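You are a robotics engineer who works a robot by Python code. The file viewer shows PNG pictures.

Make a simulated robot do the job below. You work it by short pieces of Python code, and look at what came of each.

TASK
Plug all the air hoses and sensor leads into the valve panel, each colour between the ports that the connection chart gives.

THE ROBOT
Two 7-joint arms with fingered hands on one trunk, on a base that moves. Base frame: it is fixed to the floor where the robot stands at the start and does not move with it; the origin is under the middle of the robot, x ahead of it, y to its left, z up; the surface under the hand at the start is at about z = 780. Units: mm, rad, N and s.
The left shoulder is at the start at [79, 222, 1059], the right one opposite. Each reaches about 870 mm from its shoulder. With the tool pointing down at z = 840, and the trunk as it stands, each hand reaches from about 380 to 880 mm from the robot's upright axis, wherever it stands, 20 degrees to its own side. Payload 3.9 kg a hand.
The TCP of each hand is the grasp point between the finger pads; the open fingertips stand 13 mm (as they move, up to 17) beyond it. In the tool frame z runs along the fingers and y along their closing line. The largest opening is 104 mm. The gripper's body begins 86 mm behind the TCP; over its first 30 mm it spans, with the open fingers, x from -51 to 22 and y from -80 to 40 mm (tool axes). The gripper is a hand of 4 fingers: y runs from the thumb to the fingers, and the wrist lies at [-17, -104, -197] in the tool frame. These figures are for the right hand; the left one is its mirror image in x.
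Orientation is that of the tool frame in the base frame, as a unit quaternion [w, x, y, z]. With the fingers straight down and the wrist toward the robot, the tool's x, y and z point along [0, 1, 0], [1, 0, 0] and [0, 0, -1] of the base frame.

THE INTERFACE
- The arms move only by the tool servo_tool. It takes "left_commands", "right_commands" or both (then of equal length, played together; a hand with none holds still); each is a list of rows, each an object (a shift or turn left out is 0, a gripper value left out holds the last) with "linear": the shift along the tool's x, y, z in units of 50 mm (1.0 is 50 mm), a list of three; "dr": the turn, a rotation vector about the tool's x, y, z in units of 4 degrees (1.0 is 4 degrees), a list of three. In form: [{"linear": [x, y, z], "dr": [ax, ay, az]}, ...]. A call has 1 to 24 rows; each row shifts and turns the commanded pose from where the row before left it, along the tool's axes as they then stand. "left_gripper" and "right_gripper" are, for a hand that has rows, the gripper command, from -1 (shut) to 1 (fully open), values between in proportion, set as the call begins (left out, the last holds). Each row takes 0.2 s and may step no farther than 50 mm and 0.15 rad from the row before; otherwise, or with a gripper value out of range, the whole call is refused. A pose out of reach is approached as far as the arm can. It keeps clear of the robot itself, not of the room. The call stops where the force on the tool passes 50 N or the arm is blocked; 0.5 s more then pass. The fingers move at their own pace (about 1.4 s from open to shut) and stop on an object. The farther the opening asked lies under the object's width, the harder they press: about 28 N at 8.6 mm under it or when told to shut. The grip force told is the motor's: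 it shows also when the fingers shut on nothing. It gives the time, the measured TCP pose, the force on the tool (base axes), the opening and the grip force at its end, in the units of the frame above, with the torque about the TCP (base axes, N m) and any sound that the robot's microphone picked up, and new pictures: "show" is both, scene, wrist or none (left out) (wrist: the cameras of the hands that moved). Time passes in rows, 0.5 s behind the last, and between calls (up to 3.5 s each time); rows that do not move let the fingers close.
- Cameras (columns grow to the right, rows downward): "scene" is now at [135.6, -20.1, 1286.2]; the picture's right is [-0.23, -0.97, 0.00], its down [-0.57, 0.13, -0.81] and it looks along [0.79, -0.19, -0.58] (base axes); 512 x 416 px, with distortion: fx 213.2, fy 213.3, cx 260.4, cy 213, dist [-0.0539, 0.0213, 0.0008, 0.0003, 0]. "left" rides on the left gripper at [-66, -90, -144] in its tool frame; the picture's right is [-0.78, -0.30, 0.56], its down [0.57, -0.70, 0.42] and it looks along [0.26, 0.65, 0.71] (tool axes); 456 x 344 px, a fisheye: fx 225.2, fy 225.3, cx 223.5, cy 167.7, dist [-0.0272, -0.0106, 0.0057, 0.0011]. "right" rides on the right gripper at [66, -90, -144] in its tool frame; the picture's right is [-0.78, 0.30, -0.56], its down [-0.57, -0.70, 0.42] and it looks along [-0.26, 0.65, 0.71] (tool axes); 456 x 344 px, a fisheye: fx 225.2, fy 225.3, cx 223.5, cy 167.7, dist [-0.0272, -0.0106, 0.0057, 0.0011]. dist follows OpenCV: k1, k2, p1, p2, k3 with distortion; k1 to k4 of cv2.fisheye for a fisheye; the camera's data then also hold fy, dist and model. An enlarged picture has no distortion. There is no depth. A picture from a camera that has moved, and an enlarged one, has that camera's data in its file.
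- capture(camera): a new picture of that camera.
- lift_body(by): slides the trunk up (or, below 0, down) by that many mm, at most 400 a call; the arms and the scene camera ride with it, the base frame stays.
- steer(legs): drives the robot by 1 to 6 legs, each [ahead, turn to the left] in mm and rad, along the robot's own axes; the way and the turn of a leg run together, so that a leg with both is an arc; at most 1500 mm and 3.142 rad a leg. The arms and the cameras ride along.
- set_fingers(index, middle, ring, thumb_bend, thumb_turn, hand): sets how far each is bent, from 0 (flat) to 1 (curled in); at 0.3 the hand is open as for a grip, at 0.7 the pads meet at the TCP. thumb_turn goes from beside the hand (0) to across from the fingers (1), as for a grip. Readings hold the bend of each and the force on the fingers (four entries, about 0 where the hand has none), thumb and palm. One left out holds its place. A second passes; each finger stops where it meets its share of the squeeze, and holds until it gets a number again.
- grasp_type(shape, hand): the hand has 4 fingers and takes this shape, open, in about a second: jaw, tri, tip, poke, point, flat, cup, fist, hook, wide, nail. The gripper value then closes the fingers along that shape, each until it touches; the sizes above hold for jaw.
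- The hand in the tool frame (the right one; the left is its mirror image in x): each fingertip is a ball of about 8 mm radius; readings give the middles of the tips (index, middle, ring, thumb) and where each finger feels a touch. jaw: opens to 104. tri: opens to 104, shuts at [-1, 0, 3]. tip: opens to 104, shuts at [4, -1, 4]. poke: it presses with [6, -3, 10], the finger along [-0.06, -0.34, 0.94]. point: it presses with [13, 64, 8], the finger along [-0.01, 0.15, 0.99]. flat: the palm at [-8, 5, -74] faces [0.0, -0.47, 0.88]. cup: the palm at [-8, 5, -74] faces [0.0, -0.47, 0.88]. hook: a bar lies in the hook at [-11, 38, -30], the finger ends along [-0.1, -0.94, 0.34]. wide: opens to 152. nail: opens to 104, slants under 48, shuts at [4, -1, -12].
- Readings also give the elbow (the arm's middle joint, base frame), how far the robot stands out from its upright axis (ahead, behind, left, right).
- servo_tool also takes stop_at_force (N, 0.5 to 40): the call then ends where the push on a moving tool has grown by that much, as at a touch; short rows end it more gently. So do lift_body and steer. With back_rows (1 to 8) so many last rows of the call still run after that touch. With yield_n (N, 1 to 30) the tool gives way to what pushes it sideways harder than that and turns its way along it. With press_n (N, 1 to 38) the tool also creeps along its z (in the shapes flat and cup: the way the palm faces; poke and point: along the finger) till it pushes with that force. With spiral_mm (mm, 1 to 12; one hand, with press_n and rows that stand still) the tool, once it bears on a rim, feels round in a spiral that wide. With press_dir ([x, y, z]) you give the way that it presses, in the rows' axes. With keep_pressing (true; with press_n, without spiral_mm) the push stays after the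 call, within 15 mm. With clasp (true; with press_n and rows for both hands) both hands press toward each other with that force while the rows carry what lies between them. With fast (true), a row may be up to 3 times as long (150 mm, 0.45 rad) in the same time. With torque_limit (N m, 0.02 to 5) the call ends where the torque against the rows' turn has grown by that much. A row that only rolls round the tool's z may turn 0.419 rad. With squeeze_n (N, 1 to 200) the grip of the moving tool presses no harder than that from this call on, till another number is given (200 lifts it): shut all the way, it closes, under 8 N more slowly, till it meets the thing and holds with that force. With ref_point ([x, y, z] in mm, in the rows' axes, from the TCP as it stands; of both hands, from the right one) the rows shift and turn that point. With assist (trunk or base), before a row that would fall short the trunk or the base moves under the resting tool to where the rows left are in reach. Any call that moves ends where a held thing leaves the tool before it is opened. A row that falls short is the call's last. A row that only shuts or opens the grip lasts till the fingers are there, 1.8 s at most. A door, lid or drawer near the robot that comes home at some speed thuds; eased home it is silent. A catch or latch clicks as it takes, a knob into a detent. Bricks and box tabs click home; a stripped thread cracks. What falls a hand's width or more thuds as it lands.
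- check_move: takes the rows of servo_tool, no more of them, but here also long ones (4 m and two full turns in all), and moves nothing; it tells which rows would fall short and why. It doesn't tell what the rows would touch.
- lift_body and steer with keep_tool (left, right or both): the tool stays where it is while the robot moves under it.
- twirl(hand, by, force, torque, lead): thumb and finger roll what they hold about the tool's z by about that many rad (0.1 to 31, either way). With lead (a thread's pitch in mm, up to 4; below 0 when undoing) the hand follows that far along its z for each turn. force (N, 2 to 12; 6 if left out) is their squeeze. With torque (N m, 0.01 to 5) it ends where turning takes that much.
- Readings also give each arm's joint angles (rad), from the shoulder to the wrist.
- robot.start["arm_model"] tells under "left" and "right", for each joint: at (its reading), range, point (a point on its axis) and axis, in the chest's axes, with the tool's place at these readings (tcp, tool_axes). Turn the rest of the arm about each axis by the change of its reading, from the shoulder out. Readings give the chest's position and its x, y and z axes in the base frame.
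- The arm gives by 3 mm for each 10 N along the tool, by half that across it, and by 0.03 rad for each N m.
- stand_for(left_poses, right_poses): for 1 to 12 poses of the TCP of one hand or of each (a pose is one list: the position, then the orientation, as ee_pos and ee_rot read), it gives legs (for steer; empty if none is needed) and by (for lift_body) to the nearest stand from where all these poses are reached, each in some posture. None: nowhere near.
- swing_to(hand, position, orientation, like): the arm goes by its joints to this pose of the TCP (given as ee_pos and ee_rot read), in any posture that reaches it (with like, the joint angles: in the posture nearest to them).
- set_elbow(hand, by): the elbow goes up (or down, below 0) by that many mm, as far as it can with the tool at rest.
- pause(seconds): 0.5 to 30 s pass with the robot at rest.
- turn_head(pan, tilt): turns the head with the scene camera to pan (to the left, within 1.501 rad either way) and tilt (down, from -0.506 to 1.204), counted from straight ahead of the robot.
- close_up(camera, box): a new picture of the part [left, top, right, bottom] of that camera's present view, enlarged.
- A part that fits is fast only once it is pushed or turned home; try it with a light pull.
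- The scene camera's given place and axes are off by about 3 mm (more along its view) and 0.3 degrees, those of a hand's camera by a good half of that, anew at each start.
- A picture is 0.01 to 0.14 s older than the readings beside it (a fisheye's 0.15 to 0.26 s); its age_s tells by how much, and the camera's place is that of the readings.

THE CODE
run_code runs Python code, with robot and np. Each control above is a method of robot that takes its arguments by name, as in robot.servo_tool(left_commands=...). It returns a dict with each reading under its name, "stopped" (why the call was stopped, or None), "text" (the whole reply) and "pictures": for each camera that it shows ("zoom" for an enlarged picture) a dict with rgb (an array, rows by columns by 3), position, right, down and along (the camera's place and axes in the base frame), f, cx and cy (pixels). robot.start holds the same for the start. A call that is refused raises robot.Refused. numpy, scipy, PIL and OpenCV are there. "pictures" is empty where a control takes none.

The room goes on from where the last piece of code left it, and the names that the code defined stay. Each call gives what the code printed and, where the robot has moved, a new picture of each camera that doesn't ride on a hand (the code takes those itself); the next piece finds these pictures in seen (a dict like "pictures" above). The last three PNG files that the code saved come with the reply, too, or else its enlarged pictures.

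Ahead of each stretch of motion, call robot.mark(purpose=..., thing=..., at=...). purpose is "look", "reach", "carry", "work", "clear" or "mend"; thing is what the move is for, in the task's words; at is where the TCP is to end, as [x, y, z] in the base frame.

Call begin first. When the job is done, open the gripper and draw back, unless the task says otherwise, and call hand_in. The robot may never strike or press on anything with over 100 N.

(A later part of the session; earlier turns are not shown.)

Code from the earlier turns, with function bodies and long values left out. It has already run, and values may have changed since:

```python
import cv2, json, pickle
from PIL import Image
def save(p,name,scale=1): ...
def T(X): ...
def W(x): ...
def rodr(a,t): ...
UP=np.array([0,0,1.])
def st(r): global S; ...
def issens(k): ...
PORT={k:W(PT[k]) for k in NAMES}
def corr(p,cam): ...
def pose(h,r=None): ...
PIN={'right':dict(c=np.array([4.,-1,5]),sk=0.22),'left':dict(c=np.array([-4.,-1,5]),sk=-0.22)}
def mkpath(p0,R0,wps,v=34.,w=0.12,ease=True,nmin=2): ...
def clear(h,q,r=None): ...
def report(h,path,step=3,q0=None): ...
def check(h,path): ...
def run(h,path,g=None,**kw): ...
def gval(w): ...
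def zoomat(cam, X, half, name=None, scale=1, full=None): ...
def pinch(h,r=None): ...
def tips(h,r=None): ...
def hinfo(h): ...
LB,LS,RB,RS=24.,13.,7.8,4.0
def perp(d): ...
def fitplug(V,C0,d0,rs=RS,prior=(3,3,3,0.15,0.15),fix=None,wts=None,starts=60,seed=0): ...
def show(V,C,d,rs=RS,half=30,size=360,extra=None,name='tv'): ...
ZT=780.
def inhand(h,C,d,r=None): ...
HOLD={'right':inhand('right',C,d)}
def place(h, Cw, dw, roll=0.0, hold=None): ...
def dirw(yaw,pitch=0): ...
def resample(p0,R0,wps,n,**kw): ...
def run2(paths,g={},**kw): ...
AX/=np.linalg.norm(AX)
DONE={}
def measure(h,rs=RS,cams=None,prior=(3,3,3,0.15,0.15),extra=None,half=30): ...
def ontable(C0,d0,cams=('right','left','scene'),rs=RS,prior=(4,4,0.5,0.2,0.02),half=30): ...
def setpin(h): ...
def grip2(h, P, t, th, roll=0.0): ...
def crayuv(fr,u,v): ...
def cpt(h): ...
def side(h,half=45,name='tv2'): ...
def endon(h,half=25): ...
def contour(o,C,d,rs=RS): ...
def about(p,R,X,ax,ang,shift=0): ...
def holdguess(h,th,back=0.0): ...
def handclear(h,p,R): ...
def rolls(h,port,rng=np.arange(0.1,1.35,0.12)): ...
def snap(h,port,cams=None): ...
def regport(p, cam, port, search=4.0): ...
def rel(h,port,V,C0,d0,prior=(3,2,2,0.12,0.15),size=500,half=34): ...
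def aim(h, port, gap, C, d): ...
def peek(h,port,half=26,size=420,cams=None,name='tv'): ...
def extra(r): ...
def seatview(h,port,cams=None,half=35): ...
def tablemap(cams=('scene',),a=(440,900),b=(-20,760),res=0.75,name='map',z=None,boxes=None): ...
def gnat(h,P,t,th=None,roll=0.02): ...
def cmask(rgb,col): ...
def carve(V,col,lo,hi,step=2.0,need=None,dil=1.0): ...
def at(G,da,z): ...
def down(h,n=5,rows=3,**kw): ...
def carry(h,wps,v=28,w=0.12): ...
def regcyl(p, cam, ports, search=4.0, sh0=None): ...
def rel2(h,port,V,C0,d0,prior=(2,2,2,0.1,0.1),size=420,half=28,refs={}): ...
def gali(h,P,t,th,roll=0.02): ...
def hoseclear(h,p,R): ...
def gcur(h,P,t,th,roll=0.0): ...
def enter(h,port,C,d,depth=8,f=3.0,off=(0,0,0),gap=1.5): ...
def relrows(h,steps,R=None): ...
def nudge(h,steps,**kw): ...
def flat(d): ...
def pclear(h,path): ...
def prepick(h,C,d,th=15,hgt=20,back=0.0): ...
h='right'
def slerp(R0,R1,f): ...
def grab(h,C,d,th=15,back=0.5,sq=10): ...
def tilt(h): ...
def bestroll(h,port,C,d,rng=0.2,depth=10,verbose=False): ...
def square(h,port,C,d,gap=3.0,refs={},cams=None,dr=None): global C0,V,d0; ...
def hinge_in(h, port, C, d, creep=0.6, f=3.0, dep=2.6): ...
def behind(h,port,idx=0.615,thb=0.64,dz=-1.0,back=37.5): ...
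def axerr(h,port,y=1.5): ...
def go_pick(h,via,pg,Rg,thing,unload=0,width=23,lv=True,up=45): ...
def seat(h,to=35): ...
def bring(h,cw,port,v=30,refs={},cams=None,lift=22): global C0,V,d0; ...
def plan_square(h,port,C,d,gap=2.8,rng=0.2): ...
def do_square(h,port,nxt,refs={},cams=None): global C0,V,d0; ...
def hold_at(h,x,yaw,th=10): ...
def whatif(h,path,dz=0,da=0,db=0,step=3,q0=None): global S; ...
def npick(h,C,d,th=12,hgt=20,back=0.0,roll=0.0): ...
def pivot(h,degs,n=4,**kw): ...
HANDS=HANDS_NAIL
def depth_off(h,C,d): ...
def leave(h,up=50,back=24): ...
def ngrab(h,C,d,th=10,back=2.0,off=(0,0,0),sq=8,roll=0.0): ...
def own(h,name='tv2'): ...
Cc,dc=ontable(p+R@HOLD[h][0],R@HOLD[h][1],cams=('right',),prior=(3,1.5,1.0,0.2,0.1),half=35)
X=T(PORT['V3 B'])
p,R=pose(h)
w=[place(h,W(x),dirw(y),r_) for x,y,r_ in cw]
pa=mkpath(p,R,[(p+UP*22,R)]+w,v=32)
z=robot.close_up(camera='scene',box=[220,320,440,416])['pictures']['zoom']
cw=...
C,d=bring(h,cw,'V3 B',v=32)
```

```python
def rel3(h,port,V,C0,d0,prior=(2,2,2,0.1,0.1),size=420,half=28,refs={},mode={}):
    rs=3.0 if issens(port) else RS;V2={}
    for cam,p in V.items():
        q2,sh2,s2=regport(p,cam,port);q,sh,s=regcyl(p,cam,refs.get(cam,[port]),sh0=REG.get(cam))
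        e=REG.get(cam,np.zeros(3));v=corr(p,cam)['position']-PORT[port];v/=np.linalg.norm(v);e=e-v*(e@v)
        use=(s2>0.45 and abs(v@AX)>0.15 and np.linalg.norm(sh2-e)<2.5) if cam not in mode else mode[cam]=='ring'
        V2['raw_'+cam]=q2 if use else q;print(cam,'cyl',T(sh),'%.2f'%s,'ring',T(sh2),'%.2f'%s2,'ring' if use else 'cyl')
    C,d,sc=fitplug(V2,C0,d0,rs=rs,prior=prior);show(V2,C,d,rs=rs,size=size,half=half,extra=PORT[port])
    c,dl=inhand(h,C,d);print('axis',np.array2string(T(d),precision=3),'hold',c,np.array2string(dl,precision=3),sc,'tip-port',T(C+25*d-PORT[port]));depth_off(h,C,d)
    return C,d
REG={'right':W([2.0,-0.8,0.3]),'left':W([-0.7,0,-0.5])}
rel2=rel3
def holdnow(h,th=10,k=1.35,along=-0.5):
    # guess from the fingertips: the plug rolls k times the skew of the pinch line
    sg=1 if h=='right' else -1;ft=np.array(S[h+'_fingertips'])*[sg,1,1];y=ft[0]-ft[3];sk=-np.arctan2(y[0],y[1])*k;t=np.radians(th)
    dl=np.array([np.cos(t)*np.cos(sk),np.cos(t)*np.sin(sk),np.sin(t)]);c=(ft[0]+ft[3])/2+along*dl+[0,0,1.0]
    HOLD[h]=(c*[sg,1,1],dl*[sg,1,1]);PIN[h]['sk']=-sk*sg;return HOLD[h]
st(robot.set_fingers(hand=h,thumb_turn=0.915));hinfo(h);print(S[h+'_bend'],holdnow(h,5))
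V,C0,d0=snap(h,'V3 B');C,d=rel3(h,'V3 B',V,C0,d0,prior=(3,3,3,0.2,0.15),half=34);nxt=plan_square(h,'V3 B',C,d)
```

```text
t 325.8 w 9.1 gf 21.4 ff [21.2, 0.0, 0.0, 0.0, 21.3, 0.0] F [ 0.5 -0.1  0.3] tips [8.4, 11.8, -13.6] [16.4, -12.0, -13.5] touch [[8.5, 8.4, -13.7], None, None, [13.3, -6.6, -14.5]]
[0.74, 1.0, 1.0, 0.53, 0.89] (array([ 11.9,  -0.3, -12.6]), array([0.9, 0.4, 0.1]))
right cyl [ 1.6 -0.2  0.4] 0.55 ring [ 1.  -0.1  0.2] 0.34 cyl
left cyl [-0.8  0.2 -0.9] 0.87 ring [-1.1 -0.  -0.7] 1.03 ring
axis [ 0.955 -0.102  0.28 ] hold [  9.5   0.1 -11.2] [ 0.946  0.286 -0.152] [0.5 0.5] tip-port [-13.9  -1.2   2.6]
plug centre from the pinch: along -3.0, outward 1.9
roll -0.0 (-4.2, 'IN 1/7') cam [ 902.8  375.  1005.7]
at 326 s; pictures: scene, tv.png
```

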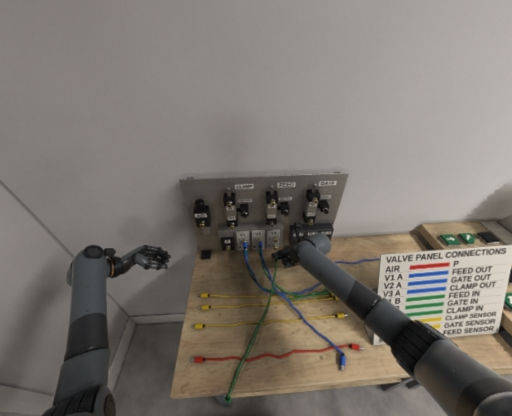

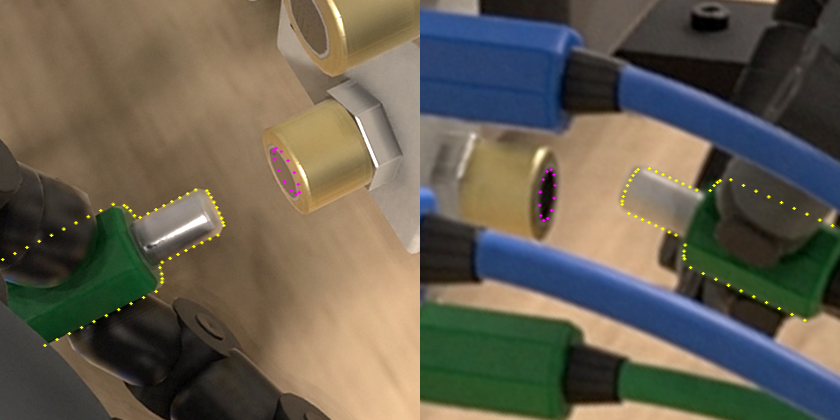

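```python
def virt(h,C,d,deg):
    R=pose(h)[1];ft=np.array(S[h+'_fingertips']);y=R@(ft[0]-ft[3]);y-=d*(y@d);y/=np.linalg.norm(y);n=np.cross(d,y);n*=np.sign(n@R[:,2])
    return d*np.cos(np.radians(deg))+n*np.sin(np.radians(deg))
for dg in (6,9):
    dv=virt(h,C,d,dg);p2,R2=aim(h,'V3 B',-13,C,dv);print(dg)
    for dr in np.arange(-0.2,0.25,0.05):
        p3,R3=about(p2,R2,PORT['V3 B'],AX,dr);print(round(dr,2),T(p3+R3@[68,-95,-150]).round(),T(p3+R3@[-13,-5,-95]).round(),handclear(h,p3,R3))
print(HANDS[7])
Image.fromarray(cv2.resize(robot.capture(camera='left')['pictures']['left']['rgb'],None,fx=2,fy=2)).save('tv2.png');z=zoomat('left',W([860,390,900]),110);save(z,'tv',2)
```

```text
6
-0.2 [ 904.  407. 1017.] [850. 371. 901.] (-17.0, 'box402/11')
-0.15 [ 904.  398. 1016.] [850. 368. 898.] (-17.0, 'box402/11')
-0.1 [ 904.  390. 1014.] [850. 365. 895.] (-17.0, 'box402/11')
-0.05 [ 904.  381. 1011.] [850. 363. 891.] (-9.5, 'box402/11')
-0.0 [ 904.  373. 1009.] [850. 361. 888.] (-1.9, 'IN 1/7')
0.05 [ 904.  365. 1005.] [850. 359. 884.] (-3.3, 'IN 1/7')
0.1 [ 904.  357. 1002.] [850. 357. 880.] (-4.2, 'IN 1/7')
0.15 [904. 349. 998.] [850. 355. 876.] (-4.7, 'IN 1/7')
0.2 [904. 342. 993.] [850. 354. 872.] (-4.9, 'IN 1/7')
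9
-0.2 [ 897.  406. 1019.] [846. 372. 901.] (-17.0, 'FEED SENSOR/11')
-0.15 [ 897.  398. 1017.] [846. 369. 898.] (-17.0, 'box402/11')
-0.1 [ 897.  389. 1015.] [846. 366. 894.] (-17.0, 'box402/11')
-0.05 [ 897.  381. 1013.] [846. 364. 891.] (-9.0, 'box402/11')
-0.0 [ 897.  372. 1010.] [846. 362. 887.] (-0.7, 'box402/11')
0.05 [ 897.  364. 1007.] [846. 360. 884.] (1.2, 'IN 1/7')
0.1 [ 897.  356. 1003.] [846. 358. 880.] (0.3, 'IN 1/7')
0.15 [897. 348. 999.] [846. 356. 876.] (-0.2, 'IN 1/7')
0.2 [897. 341. 994.] [846. 355. 872.] (-1.2, 'box306/11')
((-13, -5, -95), 36)
at 328 s; pictures: tv2.png, tv.png
```

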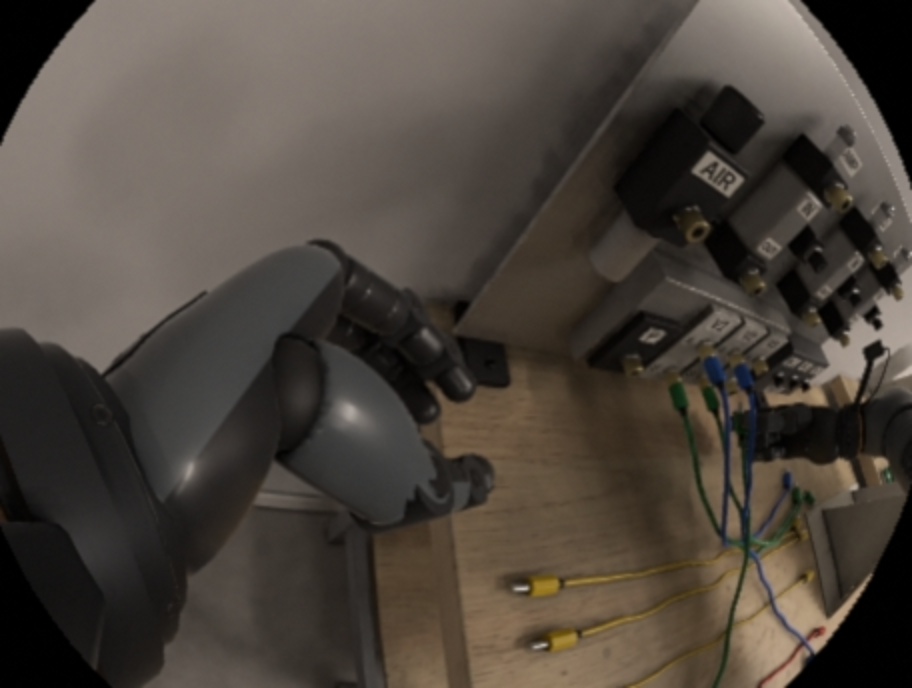

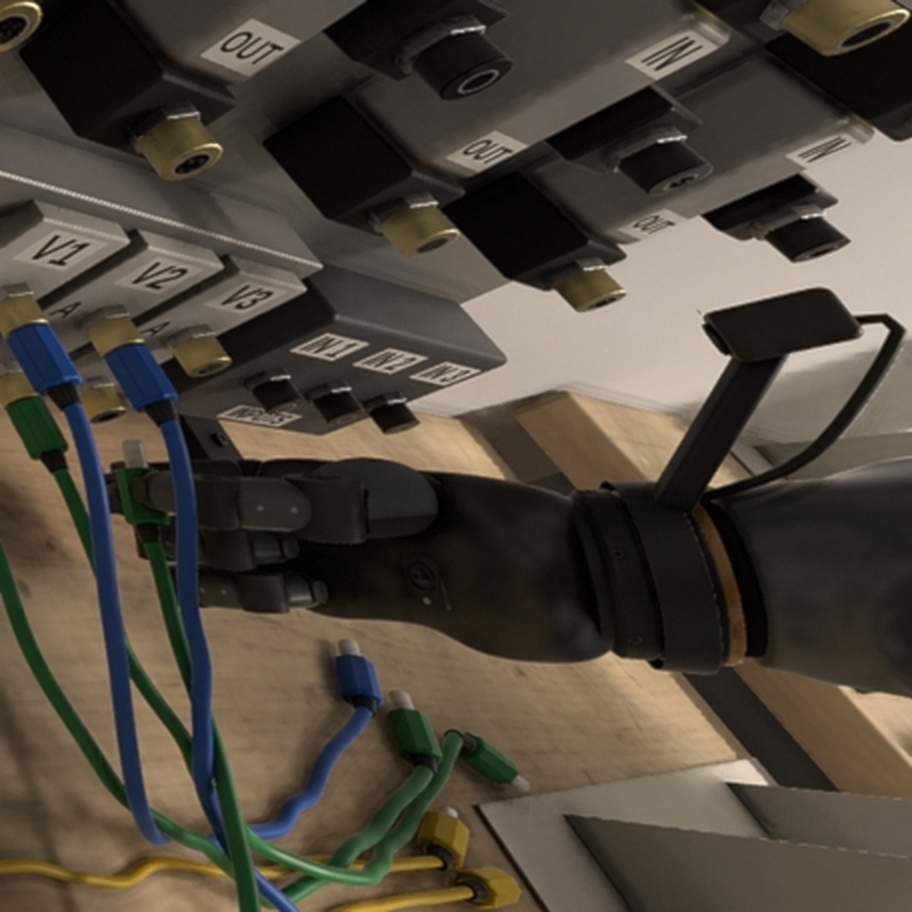

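```python
def plan_tilted(h,port,C,d,deg,dr,gap=2.8):
    HOLD[h]=inhand(h,C,d);dv=virt(h,C,d,deg);p,R=about(*aim(h,port,gap,C,dv),PORT[port],AX,dr)
    d2=R@HOLD[h][1];tip=p+R@HOLD[h][0]+25*d2
    return p+(PORT[port]-d2*gap-tip),R
nxt=plan_tilted(h,'V3 B',C,d,8,0.09)
C,d=do_square(h,'V3 B',nxt)
```

```text
t 328.9 right at [843.  446.1 838. ] err [-1.7 -0.   2.2] rot 0.009 F [-0.2  0.6  0. ] w 9.1 gf 20.4
t 328.9 w 9.1 gf 20.4 ff [20.8, 0.0, 0.0, 0.0, 20.5, 0.0] F [-0.2  0.6  0. ] tips [8.4, 11.8, -13.6] [16.4, -12.0, -13.5] touch [[8.8, 7.8, -12.5], None, None, [13.0, -6.3, -14.8]]
right cyl [1.9 0.6 0.3] 0.66 ring [-4.2  2.3  1. ] 0.41 cyl
left cyl [-0.5  0.  -0.5] 0.86 ring [-1.2 -0.2 -0.5] 0.97 ring
axis [ 0.989 -0.128  0.079] hold [ 10.3   2.3 -10.7] [ 0.948  0.278 -0.154] [0.5 0.5] tip-port [-3.2 -0.1  0.5]
plug centre from the pinch: along -1.8, outward 2.6
at 329 s; pictures: scene, tv.png
```

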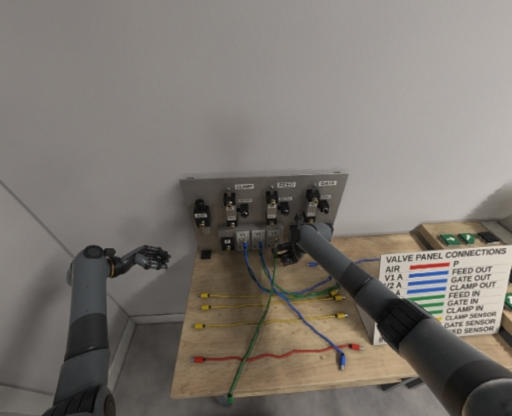

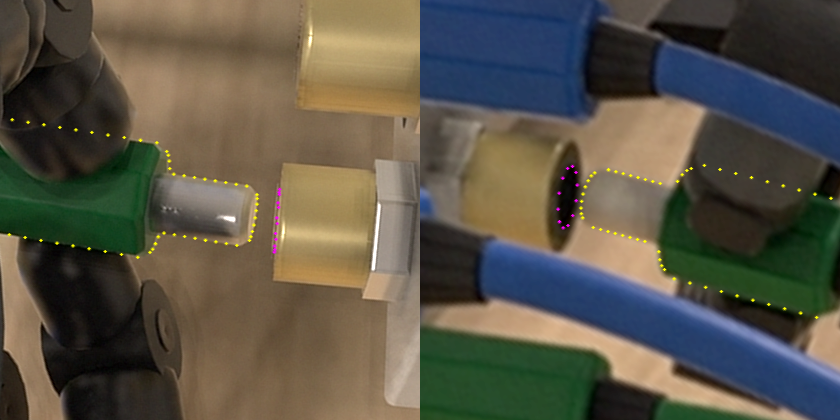

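```python
robot.mark(purpose='work',thing='plug the green hose into V3 B',at=(pose(h)[0]+AX*16).tolist())
r,up=hinge_in(h,'V3 B',C,d,creep=0.1,f=4.5,dep=3.0);print(up)
if not r['stopped']:
    r=nudge(h,[up*0.5+[0.7,0,0],up*0.5+[1.5,0,0]],stop_at_force=8)
seatview(h,'V3 B')
```

```text
moved [ 5.1 -0.2 -2.2] cpt [849.  432.8 834.7] []
t 330.0 w 9.1 gf 20.3 ff [20.9, 0.0, 0.0, 0.1, 20.6, 0.1] F [-2.1 -0.2  0.1] tips [8.4, 11.8, -13.6] [15.3, -11.3, -13.7] touch [[9.0, 7.8, -12.8], None, None, [14.0, -6.2, -13.8]]
depth 1.8738389230495667
[ 0.  -3.2  1.9]
moved [ 1.4 -2.4  1.1] cpt [853.6 441.4 828.9] []
t 330.8 w 9.2 gf 21.2 ff [22.2, 0.1, 0.0, 0.0, 20.2, 0.1] F [-3.9  1.5 -2.4] tips [8.4, 11.8, -13.6] [15.3, -11.3, -13.7] touch [[9.4, 8.9, -12.9], None, None, [13.9, -6.3, -13.8]]
at 331 s; pictures: scene, tv.png
```

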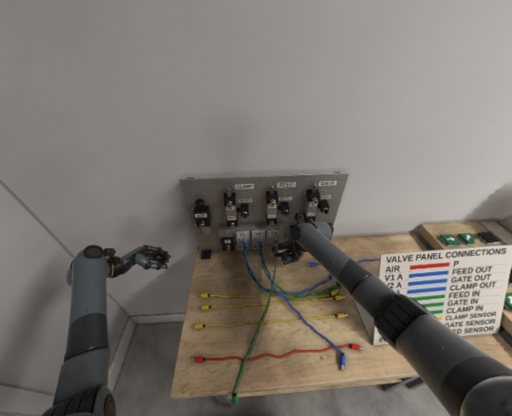

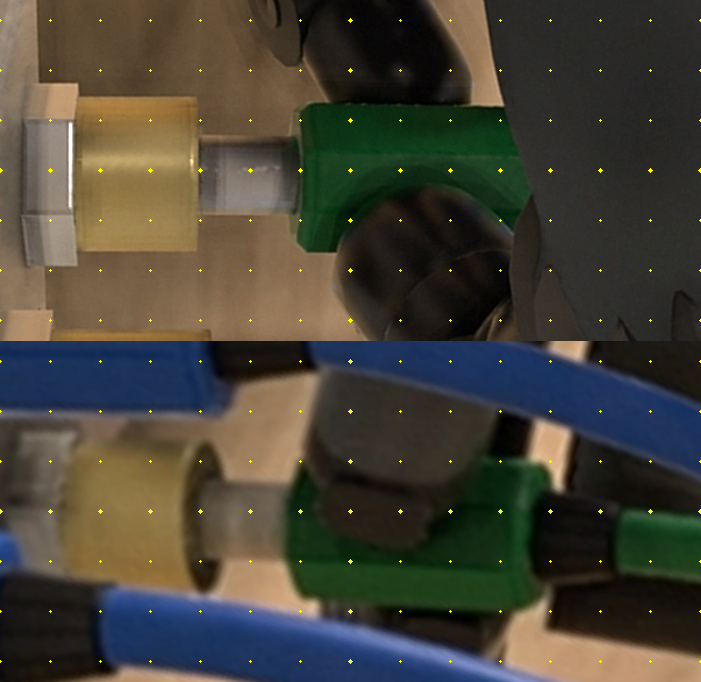

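```python
def push(h,dist=19,lean=0,side=1.0,f=20,lat=(0,0,0)):
    p,R=pose(h);Xp=pinch(h);u=-R[:,2];u=u-AX*(u@AX);u/=np.linalg.norm(u);w=np.cross(u,-AX)
    ty=-R[:,1];ty=ty-AX*(ty@AX);ty/=np.linalg.norm(ty);n=int(np.ceil(dist/3.2));pa=[]
    for i in range(1,n+1):
        k=min(1,i/3);pa.append(about(p,R,Xp,w,np.radians(lean)*k,AX*dist*i/n+ty*side*k+W(np.array(lat,float))*k))
    r=run(h,pa,stop_at_force=f);print([x[:60] for x in extra(r)],'moved',T(pose(h)[0]-p));hinfo(h);return any('snap' in x or 'click' in x for x in extra(r))
ok=push(h,18,lean=6,side=0.8,f=20)
seatview(h,'V3 B')
```

```text
t 332.5 right at [861.5 445.1 837.3] err [-7.6  0.2  0.2] rot 0.009 F [-20.9   1.   -0.1] w 9.2 gf 21.2
[] moved [11.9  1.5  0.4]
t 332.5 w 9.2 gf 21.2 ff [21.3, 0.0, 0.0, 0.0, 21.5, 0.1] F [-20.9   1.   -0.1] tips [8.4, 11.8, -13.6] [12.7, -11.8, -14.0] touch [[10.3, 8.1, -12.1], None, None, [10.3, -6.1, -14.1]]
at 333 s; pictures: scene, tv.png
```

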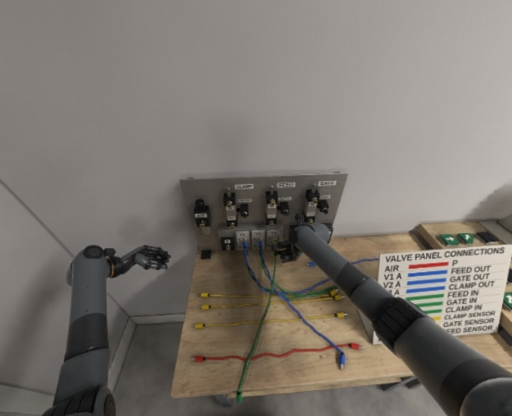

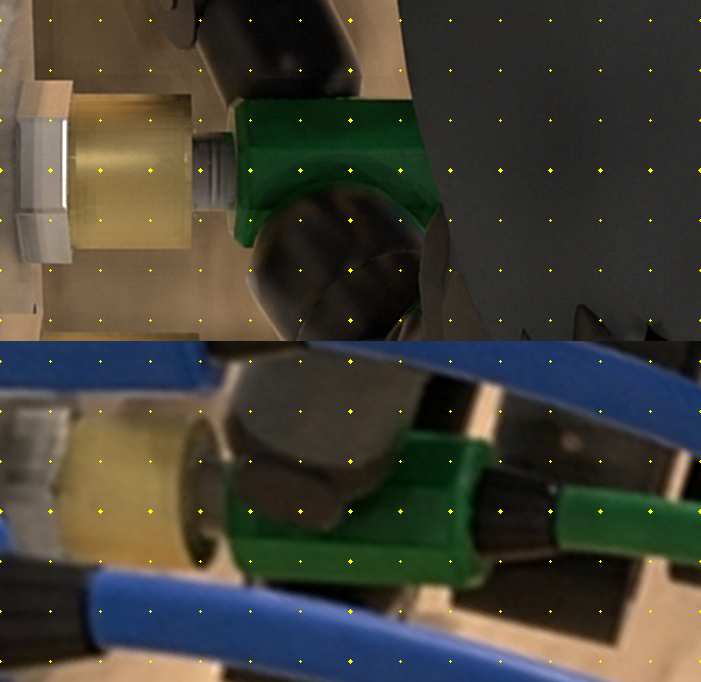

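```python
r=nudge(h,[(0,-0.5,1.0),(0.5,-0.4,0.8),(1.5,0,0),(1.0,0,0)],stop_at_force=6)
seatview(h,'V3 B')
```

```text
STOPPED: stopped in row 4 (right hand): the force on the tool changed by as much as was asked; the commanded pose now lies on the row's line, as far along as the tool got
moved [ 5.1  0.6 -1.2] cpt [869.  443.2 845.3] ['heard: snap', 'stopped in row 4 (right hand): the force on the tool changed']
t 334.0 w 9.3 gf 19.7 ff [18.6, 0.0, 0.1, 0.1, 20.3, 0.0] F [-6.8 -0.4  1.7] tips [8.4, 11.8, -13.6] [13.0, -12.0, -13.8] touch [[10.7, 8.3, -13.3], None, None, [11.3, -7.3, -14.4]]
at 334 s; pictures: scene, tv.png
```

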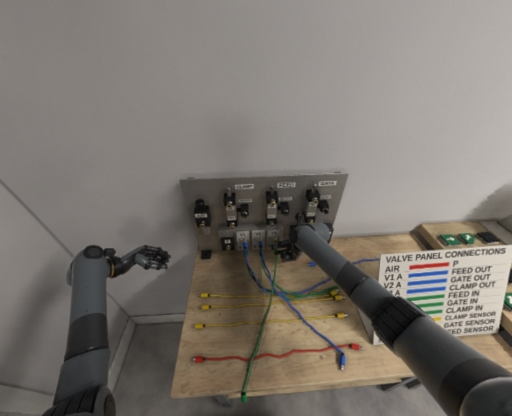

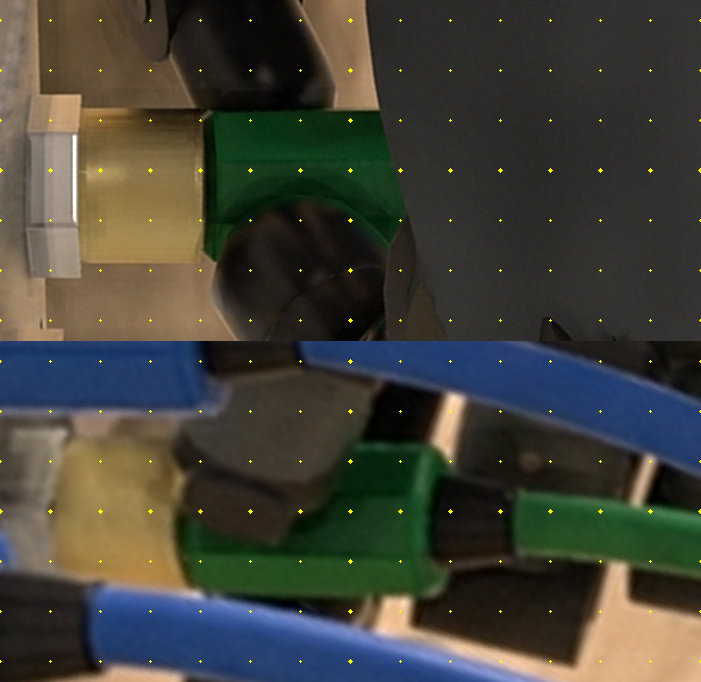

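```python
DONE['V3 B']='g3'
Cb,db=ontable(W([836,284,ZT+7.5]),dirw(90),cams=('scene','left'))
pg,Rg=npick(h,Cb,db,th=17,hgt=22)
p0,R0=pose(h);lv=leave(h,50)
via=[(W([785,345,880]),slerp(R0,Rg,0.55)),(pg+W([-12,3,25]),Rg)]
pa=mkpath(p0,R0,lv+via+[(pg,Rg),(pg-UP*21,Rg)]);print(len(pa),pclear(h,pa));f=report(h,pa,3);print(check(h,pa))
HANDS[8]=((11,-32,-19),11);HANDS[9]=((6,-46,-45),14)
HN=(np.array([10,-0.5,-12.0]),np.array([0.945,0.18,0.27])/np.linalg.norm([0.945,0.18,0.27]));HOLD[h]=HN;PIN[h]['sk']=-0.18
rolls(h,'CLAMP OUT',np.arange(0.1,1.9,0.12))
```

```text
plug [834.8 282.8 787.7] yaw 89.2 pitch 0.5 [0.7 0.7] ['scene', 'left']
17 ((6.3, 'V3 B/0'), 0)
0 [849. 443. 837.] [ 0.58  0.38 -0.58  1.15  0.97 -1.05  1.81] e0.0 {'chart': (93, 'fore'), 'table': 26, 'panel': -8, 'elb': array([ 450.,  236., 1085.])}
3 [807. 392. 863.] [ 0.41  0.55 -0.52  1.46  0.96 -1.14  1.82] e0.0 {'chart': (65, 'fore'), 'table': 52, 'panel': 35, 'elb': array([ 403.,  182., 1077.])}
6 [789. 365. 876.] [ 0.37  0.67 -0.59  1.63  0.81 -1.13  1.69] e0.0 {'chart': (62, 'wrist'), 'table': 73, 'panel': 53, 'elb': array([ 387.,  152., 1089.])}
9 [786. 335. 878.] [ 0.36  0.77 -0.67  1.71  0.63 -1.06  1.52] e0.0 {'chart': (58, 'wrist'), 'table': 87, 'panel': 51, 'elb': array([ 379.,  130., 1102.])}
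12 [807. 297. 846.] [ 0.38  0.8  -0.79  1.58  0.42 -0.84  1.33] e0.0 {'chart': (42, 'wrist'), 'table': 69, 'panel': 29, 'elb': array([ 381.,  127., 1107.])}
15 [834. 282. 787.] [ 0.44  0.67 -0.85  1.27  0.36 -0.64  1.26] e0.0 {'chart': (36, 'fore'), 'table': 12, 'panel': 3, 'elb': array([ 402.,  158., 1093.])}
16 [834. 282. 775.] [ 0.45  0.65 -0.86  1.22  0.35 -0.61  1.26] e0.0 {'chart': (36, 'fore'), 'table': 1, 'panel': 3, 'elb': array([ 404.,  164., 1089.])}
min chart (36, 'fore') table 1 panel -8 maxerr 0.0
every row is in reach
0.1 [ 871.  684. 1130.] (7.0, 'CLAMP SENSOR/2')
0.22 [ 871.  665. 1139.] (6.3, 'CLAMP SENSOR/2')
0.34 [ 871.  645. 1147.] (6.3, 'CLAMP SENSOR/2')
0.46 [ 871.  624. 1151.] (7.0, 'CLAMP SENSOR/2')
0.58 [ 871.  603. 1154.] (9.6, 'CLAMP SENSOR/2')
0.7 [ 871.  582. 1153.] (9.8, 'CLAMP OUT/0')
0.82 [ 871.  561. 1150.] (9.8, 'CLAMP OUT/0')
0.94 [ 871.  540. 1145.] (9.8, 'CLAMP OUT/0')
1.06 [ 870.  521. 1137.] (9.8, 'CLAMP OUT/0')
1.18 [ 870.  502. 1127.] (9.8, 'CLAMP OUT/0')
1.3 [ 870.  485. 1115.] (9.8, 'CLAMP OUT/0')
1.42 [ 870.  469. 1100.] (6.5, 'FEED IN/11')
1.54 [ 870.  455. 1084.] (-5.6, 'FEED IN/11')
1.66 [ 870.  443. 1067.] (-5.2, 'FEED IN/11')
1.78 [ 870.  434. 1048.] (8.9, 'box450/11')
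at 334 s; pictures: scene, tv.png
```

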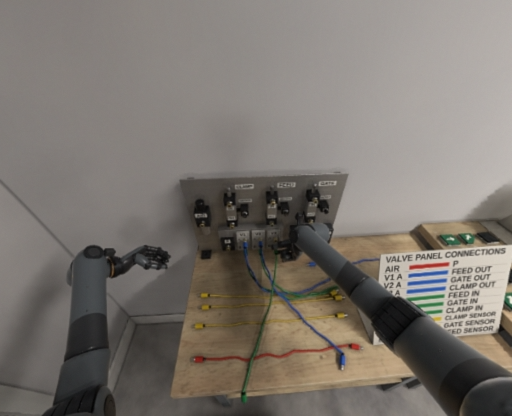

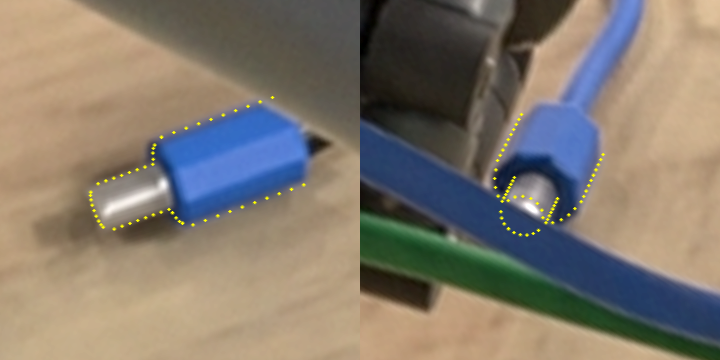

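```python
pg,Rg=npick(h,Cb,db,th=15,hgt=22);via=[(W([785,345,880]),slerp(R0,Rg,0.55)),(pg+W([-12,3,25]),Rg)]
go_pick(h,via,pg,Rg,'blue hose, left plug',unload=3,width=23)
print(clear(h,np.array(S[h+'_joint angles'])),T(S[h+'_elbow']))
Cb,db=ontable(Cb,db,cams=('right',),prior=(4,4,0.3,0.2,0.01),half=45);print(tips(h)[[0,3]])
HOLD[h]=HN;PIN[h]['sk']=-0.18;X=T(PORT['CLAMP OUT'])
cw=[((815,330,850),62,0.3),((795,430,950),35,0.9),((790,560,985),8,1.2),((X[0]-38,X[1],X[2]),0,1.22)]
w=[place(h,W(x),dirw(y),r_) for x,y,r_ in cw];p,R=npick(h,Cb,db,th=15,hgt=15);pa=mkpath(p,R,w,v=30);print(len(pa),pclear(h,pa));f=report(h,pa,3)
```

```text
moved [-0.4 -0.   0. ] cpt [867.8 441.1 839.1] []
t 334.4 w 9.3 gf 18.8 ff [17.9, 0.0, 0.0, 0.0, 19.5, 0.0] F [-4.4 -0.2  2.1] tips [8.4, 11.8, -13.6] [13.0, -12.0, -13.8] touch [[9.7, 8.1, -13.7], None, None, [11.6, -7.3, -13.6]]
t 339.3 right at [833.2 280.7 798.3] err [-1.2 -1.1  1.8] rot 0.006 F [0.2 0.4 0.3] w 22.2 gf 0.0
t 339.3 w 22.2 gf 0.0 ff [0.1, 0.0, 0.1, 0.0, 0.1, 0.0] F [0.2 0.4 0.3] tips [9.1, 18.5, -11.6] [0.6, -20.3, -13.0] touch None
{'chart': (38, 'fore'), 'table': 26, 'panel': 4, 'elb': array([ 402.,  151., 1095.])} [ 400.6  153.2 1095.4]
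plug [834.6 283.8 787.6] yaw 90.1 pitch 0.5 [0.7] ['right']
[[853.  280.1 811.3]
 [813.5 284.9 811.6]]
18 ((10.4, 'IN 2/2'), 0)
0 [828. 293. 801.] [ 0.45  0.71 -0.86  1.36  0.43 -0.73  1.22] e0.0 {'chart': (42, 'fore'), 'table': 26, 'panel': 8, 'elb': array([ 406.,  149., 1099.])}
3 [804. 344. 856.] [ 0.53  0.76 -0.81  1.53  0.8  -1.    1.19] e0.0 {'chart': (61, 'fore'), 'table': 69, 'panel': 22, 'elb': array([ 422.,  140., 1120.])}
6 [790. 389. 906.] [ 0.58  0.72 -0.72  1.59  1.01 -1.24  1.41] e0.0 {'chart': (81, 'fore'), 'table': 108, 'panel': 32, 'elb': array([ 438.,  149., 1124.])}
9 [784. 443. 943.] [ 0.58  0.65 -0.65  1.65  1.06 -1.35  1.76] e0.0 {'chart': (105, 'fore'), 'table': 138, 'panel': 41, 'elb': array([ 442.,  165., 1115.])}
12 [783. 529. 971.] [ 0.54  0.5  -0.65  1.75  0.93 -1.3   2.2 ] e0.0 {'chart': (142, 'fore'), 'table': 159, 'panel': 51, 'elb': array([ 437.,  201., 1088.])}
15 [804. 593. 975.] [ 0.56  0.34 -0.7   1.66  0.76 -1.21  2.48] e0.0 {'chart': (161, 'fore'), 'table': 160, 'panel': 46, 'elb': array([ 445.,  248., 1074.])}
17 [838. 608. 970.] [ 0.64  0.26 -0.71  1.5   0.72 -1.15  2.51] e0.0 {'chart': (160, 'fore'), 'table': 154, 'panel': 19, 'elb': array([ 465.,  273., 1084.])}
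min chart (42, 'fore') table 26 panel 8 maxerr 0.0
at 339 s; pictures: scene, tv.png
```

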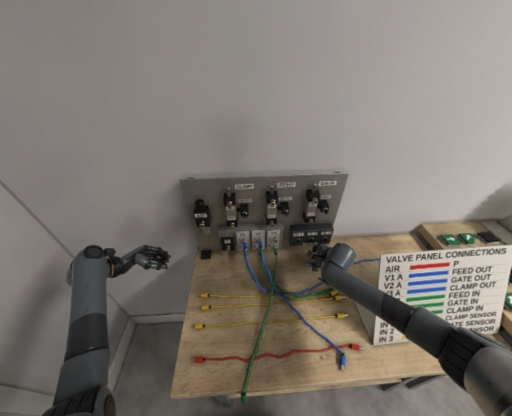

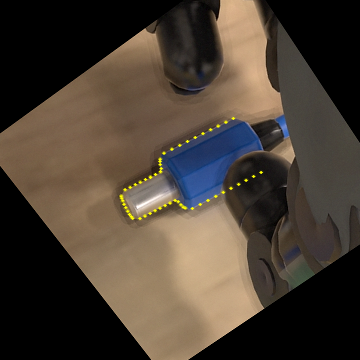

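```python
def gripped(h):
    ft=np.array(S[h+'_fingertips']);g=np.linalg.norm(ft[0]-ft[3]);z=tips(h)[[0,3],2];ff=S[h+'_finger forces'];print('tips apart %.1f'%g,'z',z)
    return 22.5<g<30 and min(ff[0],ff[4])>2 and z.mean()<ZT+10.2
def liftturn(h,turn=0.92,th=15,sq=30,dirv=(0,0,0)):
    dv=np.array(dirv,float);nudge(h,[np.array([0,0,4.])+dv*0.15,np.array([0,0,8.])+dv*0.45,np.array([0,0,8.])+dv*0.4],squeeze_n=sq)
    st(robot.set_fingers(hand=h,thumb_turn=turn));hinfo(h)
    sg=1 if h=='right' else -1;t=np.radians(th);sk=np.radians(11)
    HOLD[h]=(np.array([10.*sg,-0.8,-12]),np.array([np.cos(t)*np.cos(sk)*sg,np.cos(t)*np.sin(sk),np.sin(t)]));PIN[h]['sk']=-sk*sg
def bring(h,cw,port,v=30,refs={},cams=None,lift=0,th=14):
    global V,C0,d0
    p,R=pose(h);w=[place(h,W(x),dirw(y),r_) for x,y,r_ in cw]
    pa=mkpath(p,R,([(p+UP*lift,R)] if lift else [])+w,v=v)
    run(h,pa,squeeze_n=40);hinfo(h);holdnow(h,th)
    V,C0,d0=snap(h,port,cams)
    return rel3(h,port,V,C0,d0,prior=(3,3,3,0.16,0.16),half=34,refs=refs)
cw=[((812,335,850),60,0.35),((795,440,955),35,1.0),((775,600,1000),20,1.2),((778,680,995),8,1.22),((820,625,980),2,1.22),((X[0]-38,X[1],X[2]),0,1.22)]
ngrab(h,Cb,db,th=15,back=4.0)
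if gripped(h):
    robot.mark(purpose='carry',thing='blue hose plug to CLAMP OUT',at=(PORT['CLAMP OUT']-AX*42).tolist())
    liftturn(h,dirv=(-6,14,0));C,d=bring(h,cw,'CLAMP OUT',v=32);nxt=plan_square(h,'CLAMP OUT',C,d)
else: own(h)
```

```text
t 340.4 right at [832.9 278.8 775.3] err [-1.3  0.  -0.2] rot 0.007 F [ 0.1 -0.1  0.9] w 22.2 gf 0.0
t 341.1 w 23.8 gf 0.1 ff [0.3, 0.0, 0.0, 0.0, 3.9, 0.0] F [-0.7 -0.3  3.8] tips [9.1, 18.5, -11.6] [-0.1, -19.6, -13.9] touch [None, None, None, [-5.5, -15.2, -6.4]]
 [852.6 277.8 787. ] [813.5 280.8 788.1] [None, None, None, array([816.4, 276.3, 779.4])] [806.9 273.3 769.2]
t 342.4 w 11.5 gf 7.6 ff [7.2, 0.1, 0.0, 0.0, 7.5, 0.0] F [1.4 0.7 4.5] tips [7.7, 9.8, -10.9] [1.1, -15.8, -13.5] touch [[6.1, 7.2, -10.2], None, None, [0.2, -10.1, -11.4]]
 [844.2 278.9 785.8] [817.7 280.3 787.5] [array([841.3, 278.4, 784.9]), None, None, array([822.9, 278.2, 785.1])] [826.8 272.9 776.3]
tips apart 26.6 z [785.8 787.5]
moved [-3.8 12.6 19.2] cpt [812.8 291.1 781.3] []
t 343.5 w 8.1 gf 12.4 ff [11.8, 0.0, 0.0, 0.0, 11.8, 0.0] F [-0.  -1.2 -0.1] tips [8.4, 9.1, -12.0] [-0.6, -15.2, -14.6] touch [[5.9, 5.0, -12.2], None, None, [2.0, -7.8, -13.8]]
t 344.4 w 9.3 gf 6.1 ff [6.3, 0.0, 0.1, 0.0, 6.4, 0.0] F [-0.8 -1.  -0.9] tips [7.7, 7.1, -13.3] [17.8, -14.7, -14.6] touch [[10.0, 1.9, -13.0], None, None, [16.4, -11.1, -13.4]]
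t 349.4 right at [832.5 609.4 971.9] err [-5.5  1.6  2.6] rot 0.007 F [ 0.4 -0.   0.3] w 10.6 gf 9.3
t 349.4 w 10.6 gf 9.3 ff [9.2, 0.1, 0.0, 0.0, 9.2, 0.0] F [ 0.4 -0.   0.3] tips [7.3, 8.4, -12.5] [18.3, -16.0, -14.5] touch [[9.2, 3.4, -13.6], None, None, [15.7, -10.1, -13.7]]
right cyl [2.3 0.1 0.8] 0.81 ring [2.5 0.2 0.8] 0.41 cyl
left cyl [-0.5 -0.2 -0.2] 0.77 ring [-0.3 -0.1  0. ] 0.85 ring
axis [ 0.995 -0.007 -0.097] hold [ 11.7  -3.  -11. ] [0.918 0.278 0.282] [0.7 0.4] tip-port [-17.2   2.9   2.2]
plug centre from the pinch: along -0.1, outward 2.5
roll -0.0 (15.0, 'CLAMP OUT/0') cam [ 840.9  494.3 1119.9]
at 350 s; pictures: scene, tv.png
```

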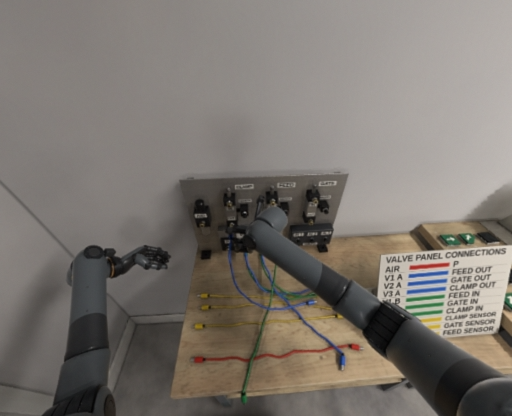

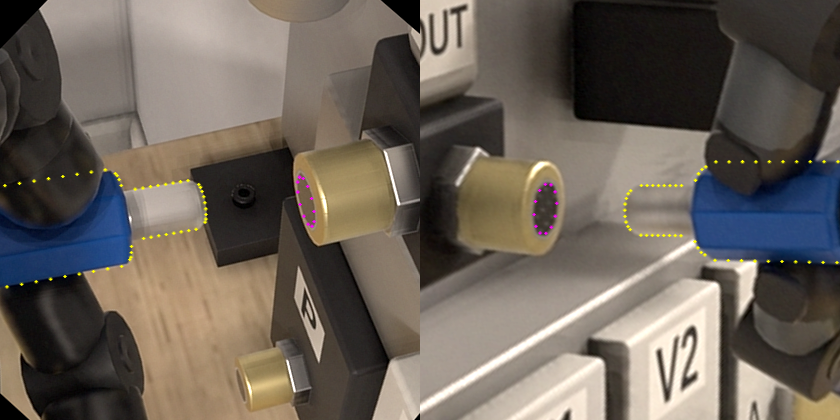

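```python
st(robot.set_fingers(hand=h,thumb_turn=0.955));hinfo(h);print(S[h+'_bend'],holdnow(h,16,k=1.0))
V,C0,d0=snap(h,'CLAMP OUT');C,d=rel3(h,'CLAMP OUT',V,C0,d0,prior=(3,3,3,0.2,0.15),half=34);nxt=plan_square(h,'CLAMP OUT',C,d)
```

```text
t 354.1 w 11.3 gf 9.2 ff [9.7, 0.1, 0.0, 0.0, 9.6, 0.0] F [ 0.1  0.6 -0.3] tips [7.6, 10.6, -11.8] [10.1, -16.5, -13.8] touch [[6.9, 5.3, -12.5], None, None, [10.4, -11.2, -13.2]]
[0.74, 1.0, 1.0, 0.5, 0.95] (array([  8.4,  -3. , -11.9]), array([1. , 0.1, 0.3]))
right cyl [ 2.2 -0.1  0.6] 0.82 ring [ 2.3 -0.   0.6] 0.41 cyl
left cyl [-0.6 -0.2 -0.2] 0.77 ring [-0.3 -0.1  0. ] 0.85 ring
axis [ 0.956 -0.003  0.293] hold [  7.4  -2.1 -10.7] [ 0.985 -0.086  0.15 ] [0.3 0.5] tip-port [-21.9   3.5  10. ]
plug centre from the pinch: along -1.2, outward 2.2
roll -0.0 (11.5, 'plate/11') cam [ 900.7  493.4 1114.9]
at 354 s; pictures: scene, tv.png
```

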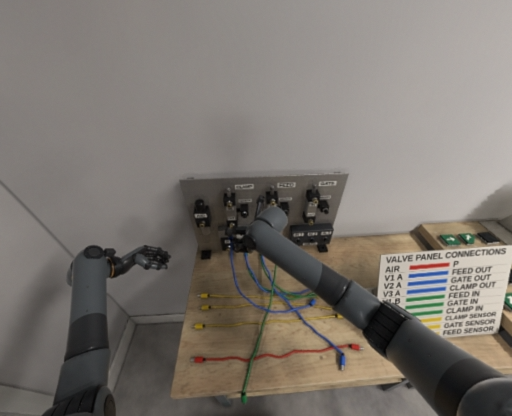

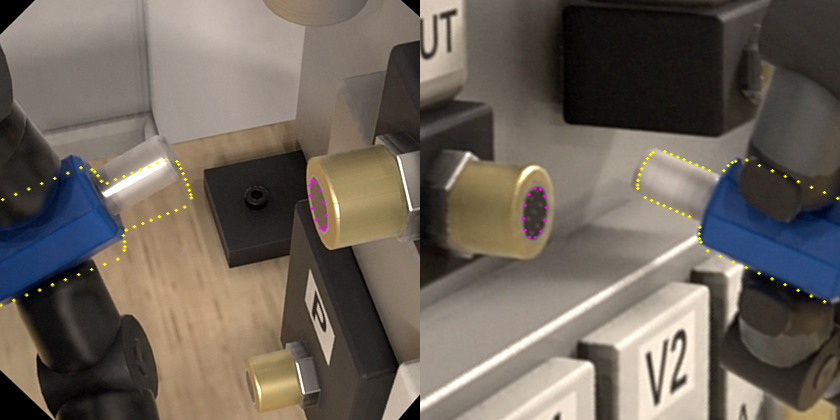

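```python
st(robot.set_fingers(hand=h,thumb_turn=0.93));hinfo(h);holdnow(h,16,k=0.5)
def fitwide(h,port,cams=None,refs={},mode={},half=34):
    # several starts over the plug's swing in the pinch
    global V,C0,d0
    V,C0,d0=snap(h,port,cams);rs=3.0 if issens(port) else RS;V2=regall(port,V,refs,mode);R=pose(h)[1];best=None
    for a in (-0.2,0,0.2):
        dd=rodr(R[:,2],a)@d0;o=fitplug(V2,C0,dd,rs=rs,prior=(3,2.5,2.5,0.14,0.14),starts=40)
        if best is None or o[2].sum()>best[2].sum(): best=o
    C,d,sc=best;show(V2,C,d,rs=rs,size=420,half=half,extra=PORT[port])
    c,dl=inhand(h,C,d);print('axis',np.array2string(T(d),precision=3),'hold',c,np.array2string(dl,precision=3),sc,'tip-port',T(C+25*d-PORT[port]));depth_off(h,C,d);return C,d
def regall(port,V,refs={},mode={}):
    V2={}
    for cam,p in V.items():
        q2,sh2,s2=regport(p,cam,port);q,sh,s=regcyl(p,cam,refs.get(cam,[port]),sh0=REG.get(cam))
        e=REG.get(cam,np.zeros(3));v=corr(p,cam)['position']-PORT[port];v/=np.linalg.norm(v);e=e-v*(e@v)
        use=(s2>0.45 and abs(v@AX)>0.15 and np.linalg.norm(sh2-e)<2.5) if cam not in mode else mode[cam]=='ring'
        V2['raw_'+cam]=q2 if use else q;print(cam,'cyl',T(sh),'%.2f'%s,'ring',T(sh2),'%.2f'%s2,'ring' if use else 'cyl')
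    return V2
C,d=fitwide(h,'CLAMP OUT');nxt=plan_square(h,'CLAMP OUT',C,d)
```

```text
t 355.0 w 11.3 gf 10.0 ff [10.4, 0.0, 0.0, 0.0, 10.4, 0.0] F [ 0.5  0.  -0.1] tips [7.6, 10.6, -11.8] [10.7, -16.6, -13.3] touch [[7.4, 4.8, -12.3], None, None, [9.9, -10.4, -12.9]]
right cyl [ 2.2 -0.1  0.6] 0.82 ring [2.3 0.  0.7] 0.41 cyl
left cyl [-0.5 -0.2 -0.1] 0.77 ring [-0.3 -0.1  0. ] 0.85 ring
axis [0.98  0.006 0.199] hold [  8.4  -2.7 -10. ] [0.981 0.002 0.194] [0.6 0.5] tip-port [-20.3   4.5   8.2]
plug centre from the pinch: along -0.3, outward 2.6
roll -0.0 (16.4, 'box450/11') cam [ 885.2  492.4 1118.3]
at 355 s; pictures: scene, tv.png
```

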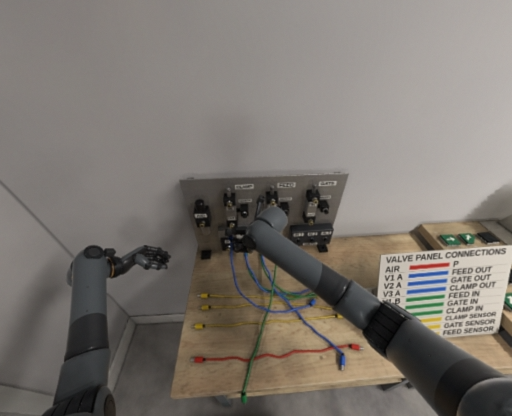

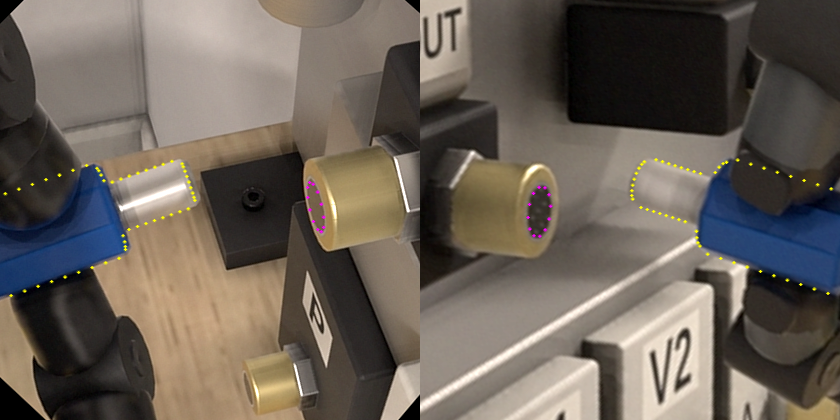

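```python
C,d=do_square(h,'CLAMP OUT',nxt)
```

```text
t 356.6 right at [848.8 604.8 969.1] err [ 0.7 -0.5 -0.8] rot 0.005 F [ 0.5 -0.5  0.5] w 11.4 gf 9.6
t 356.6 w 11.4 gf 9.6 ff [10.1, 0.0, 0.0, 0.0, 10.1, 0.1] F [ 0.5 -0.5  0.5] tips [7.6, 10.6, -11.8] [8.2, -16.6, -12.5] touch [[7.0, 5.3, -12.5], None, None, [9.4, -10.9, -12.5]]
right cyl [ 3.1  0.1 -0. ] 0.43 ring [3.8 3.5 2.5] 0.15 cyl
left cyl [ 0.2  0.1 -0.2] 0.75 ring [-0.   0.  -0.2] 1.23 ring
axis [0.984 0.117 0.133] hold [ 6.2 -3.3 -9.2] [ 0.954 -0.165  0.25 ] [0.5 0.6] tip-port [-4.5  4.   2.7]
plug centre from the pinch: along -0.9, outward 3.3
at 357 s; pictures: scene, tv.png
```

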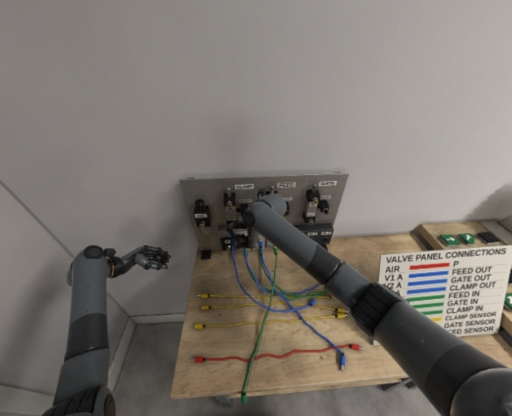

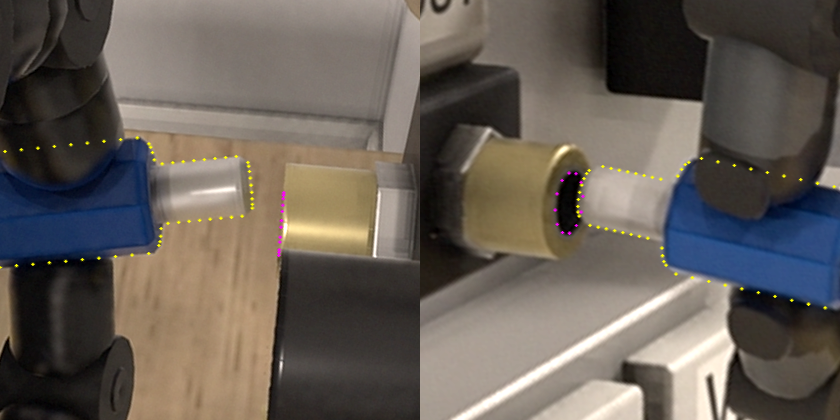

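```python
HOLD[h]=inhand(h,C,d);nxt=plan_tilted(h,'CLAMP OUT',C,d,0,0.0,gap=2.4)
C,d=do_square(h,'CLAMP OUT',nxt);print(handclear(h,pose(h)[0]+AX*15,pose(h)[1]))
```

```text
t 357.9 right at [850.4 604.1 968.8] err [-0.3 -0.3 -1.5] rot 0.005 F [-0.9  0.9 -1.5] w 11.4 gf 10.6
t 357.9 w 11.4 gf 10.6 ff [10.2, 0.0, 0.0, 0.0, 10.0, 0.0] F [-0.9  0.9 -1.5] tips [7.6, 10.6, -11.8] [8.0, -16.7, -12.8] touch [[7.1, 5.6, -11.9], None, None, [9.2, -11.2, -12.7]]
right cyl [ 1.6 -0.2 -0.3] 0.39 ring [-4.3 -2.6 -1.8] 0.38 cyl
left cyl [-0.2 -0.2  0.2] 0.74 ring [-0.2 -0.2  0.3] 0.73 ring
axis [1.    0.014 0.001] hold [ 7.4 -2.9 -9.6] [ 0.948 -0.17   0.27 ] [0.5 0.6] tip-port [-1.7 -0.7 -1.7]
plug centre from the pinch: along 0.3, outward 2.7
(8.1, 'box450/11')
at 358 s; pictures: scene, tv.png
```

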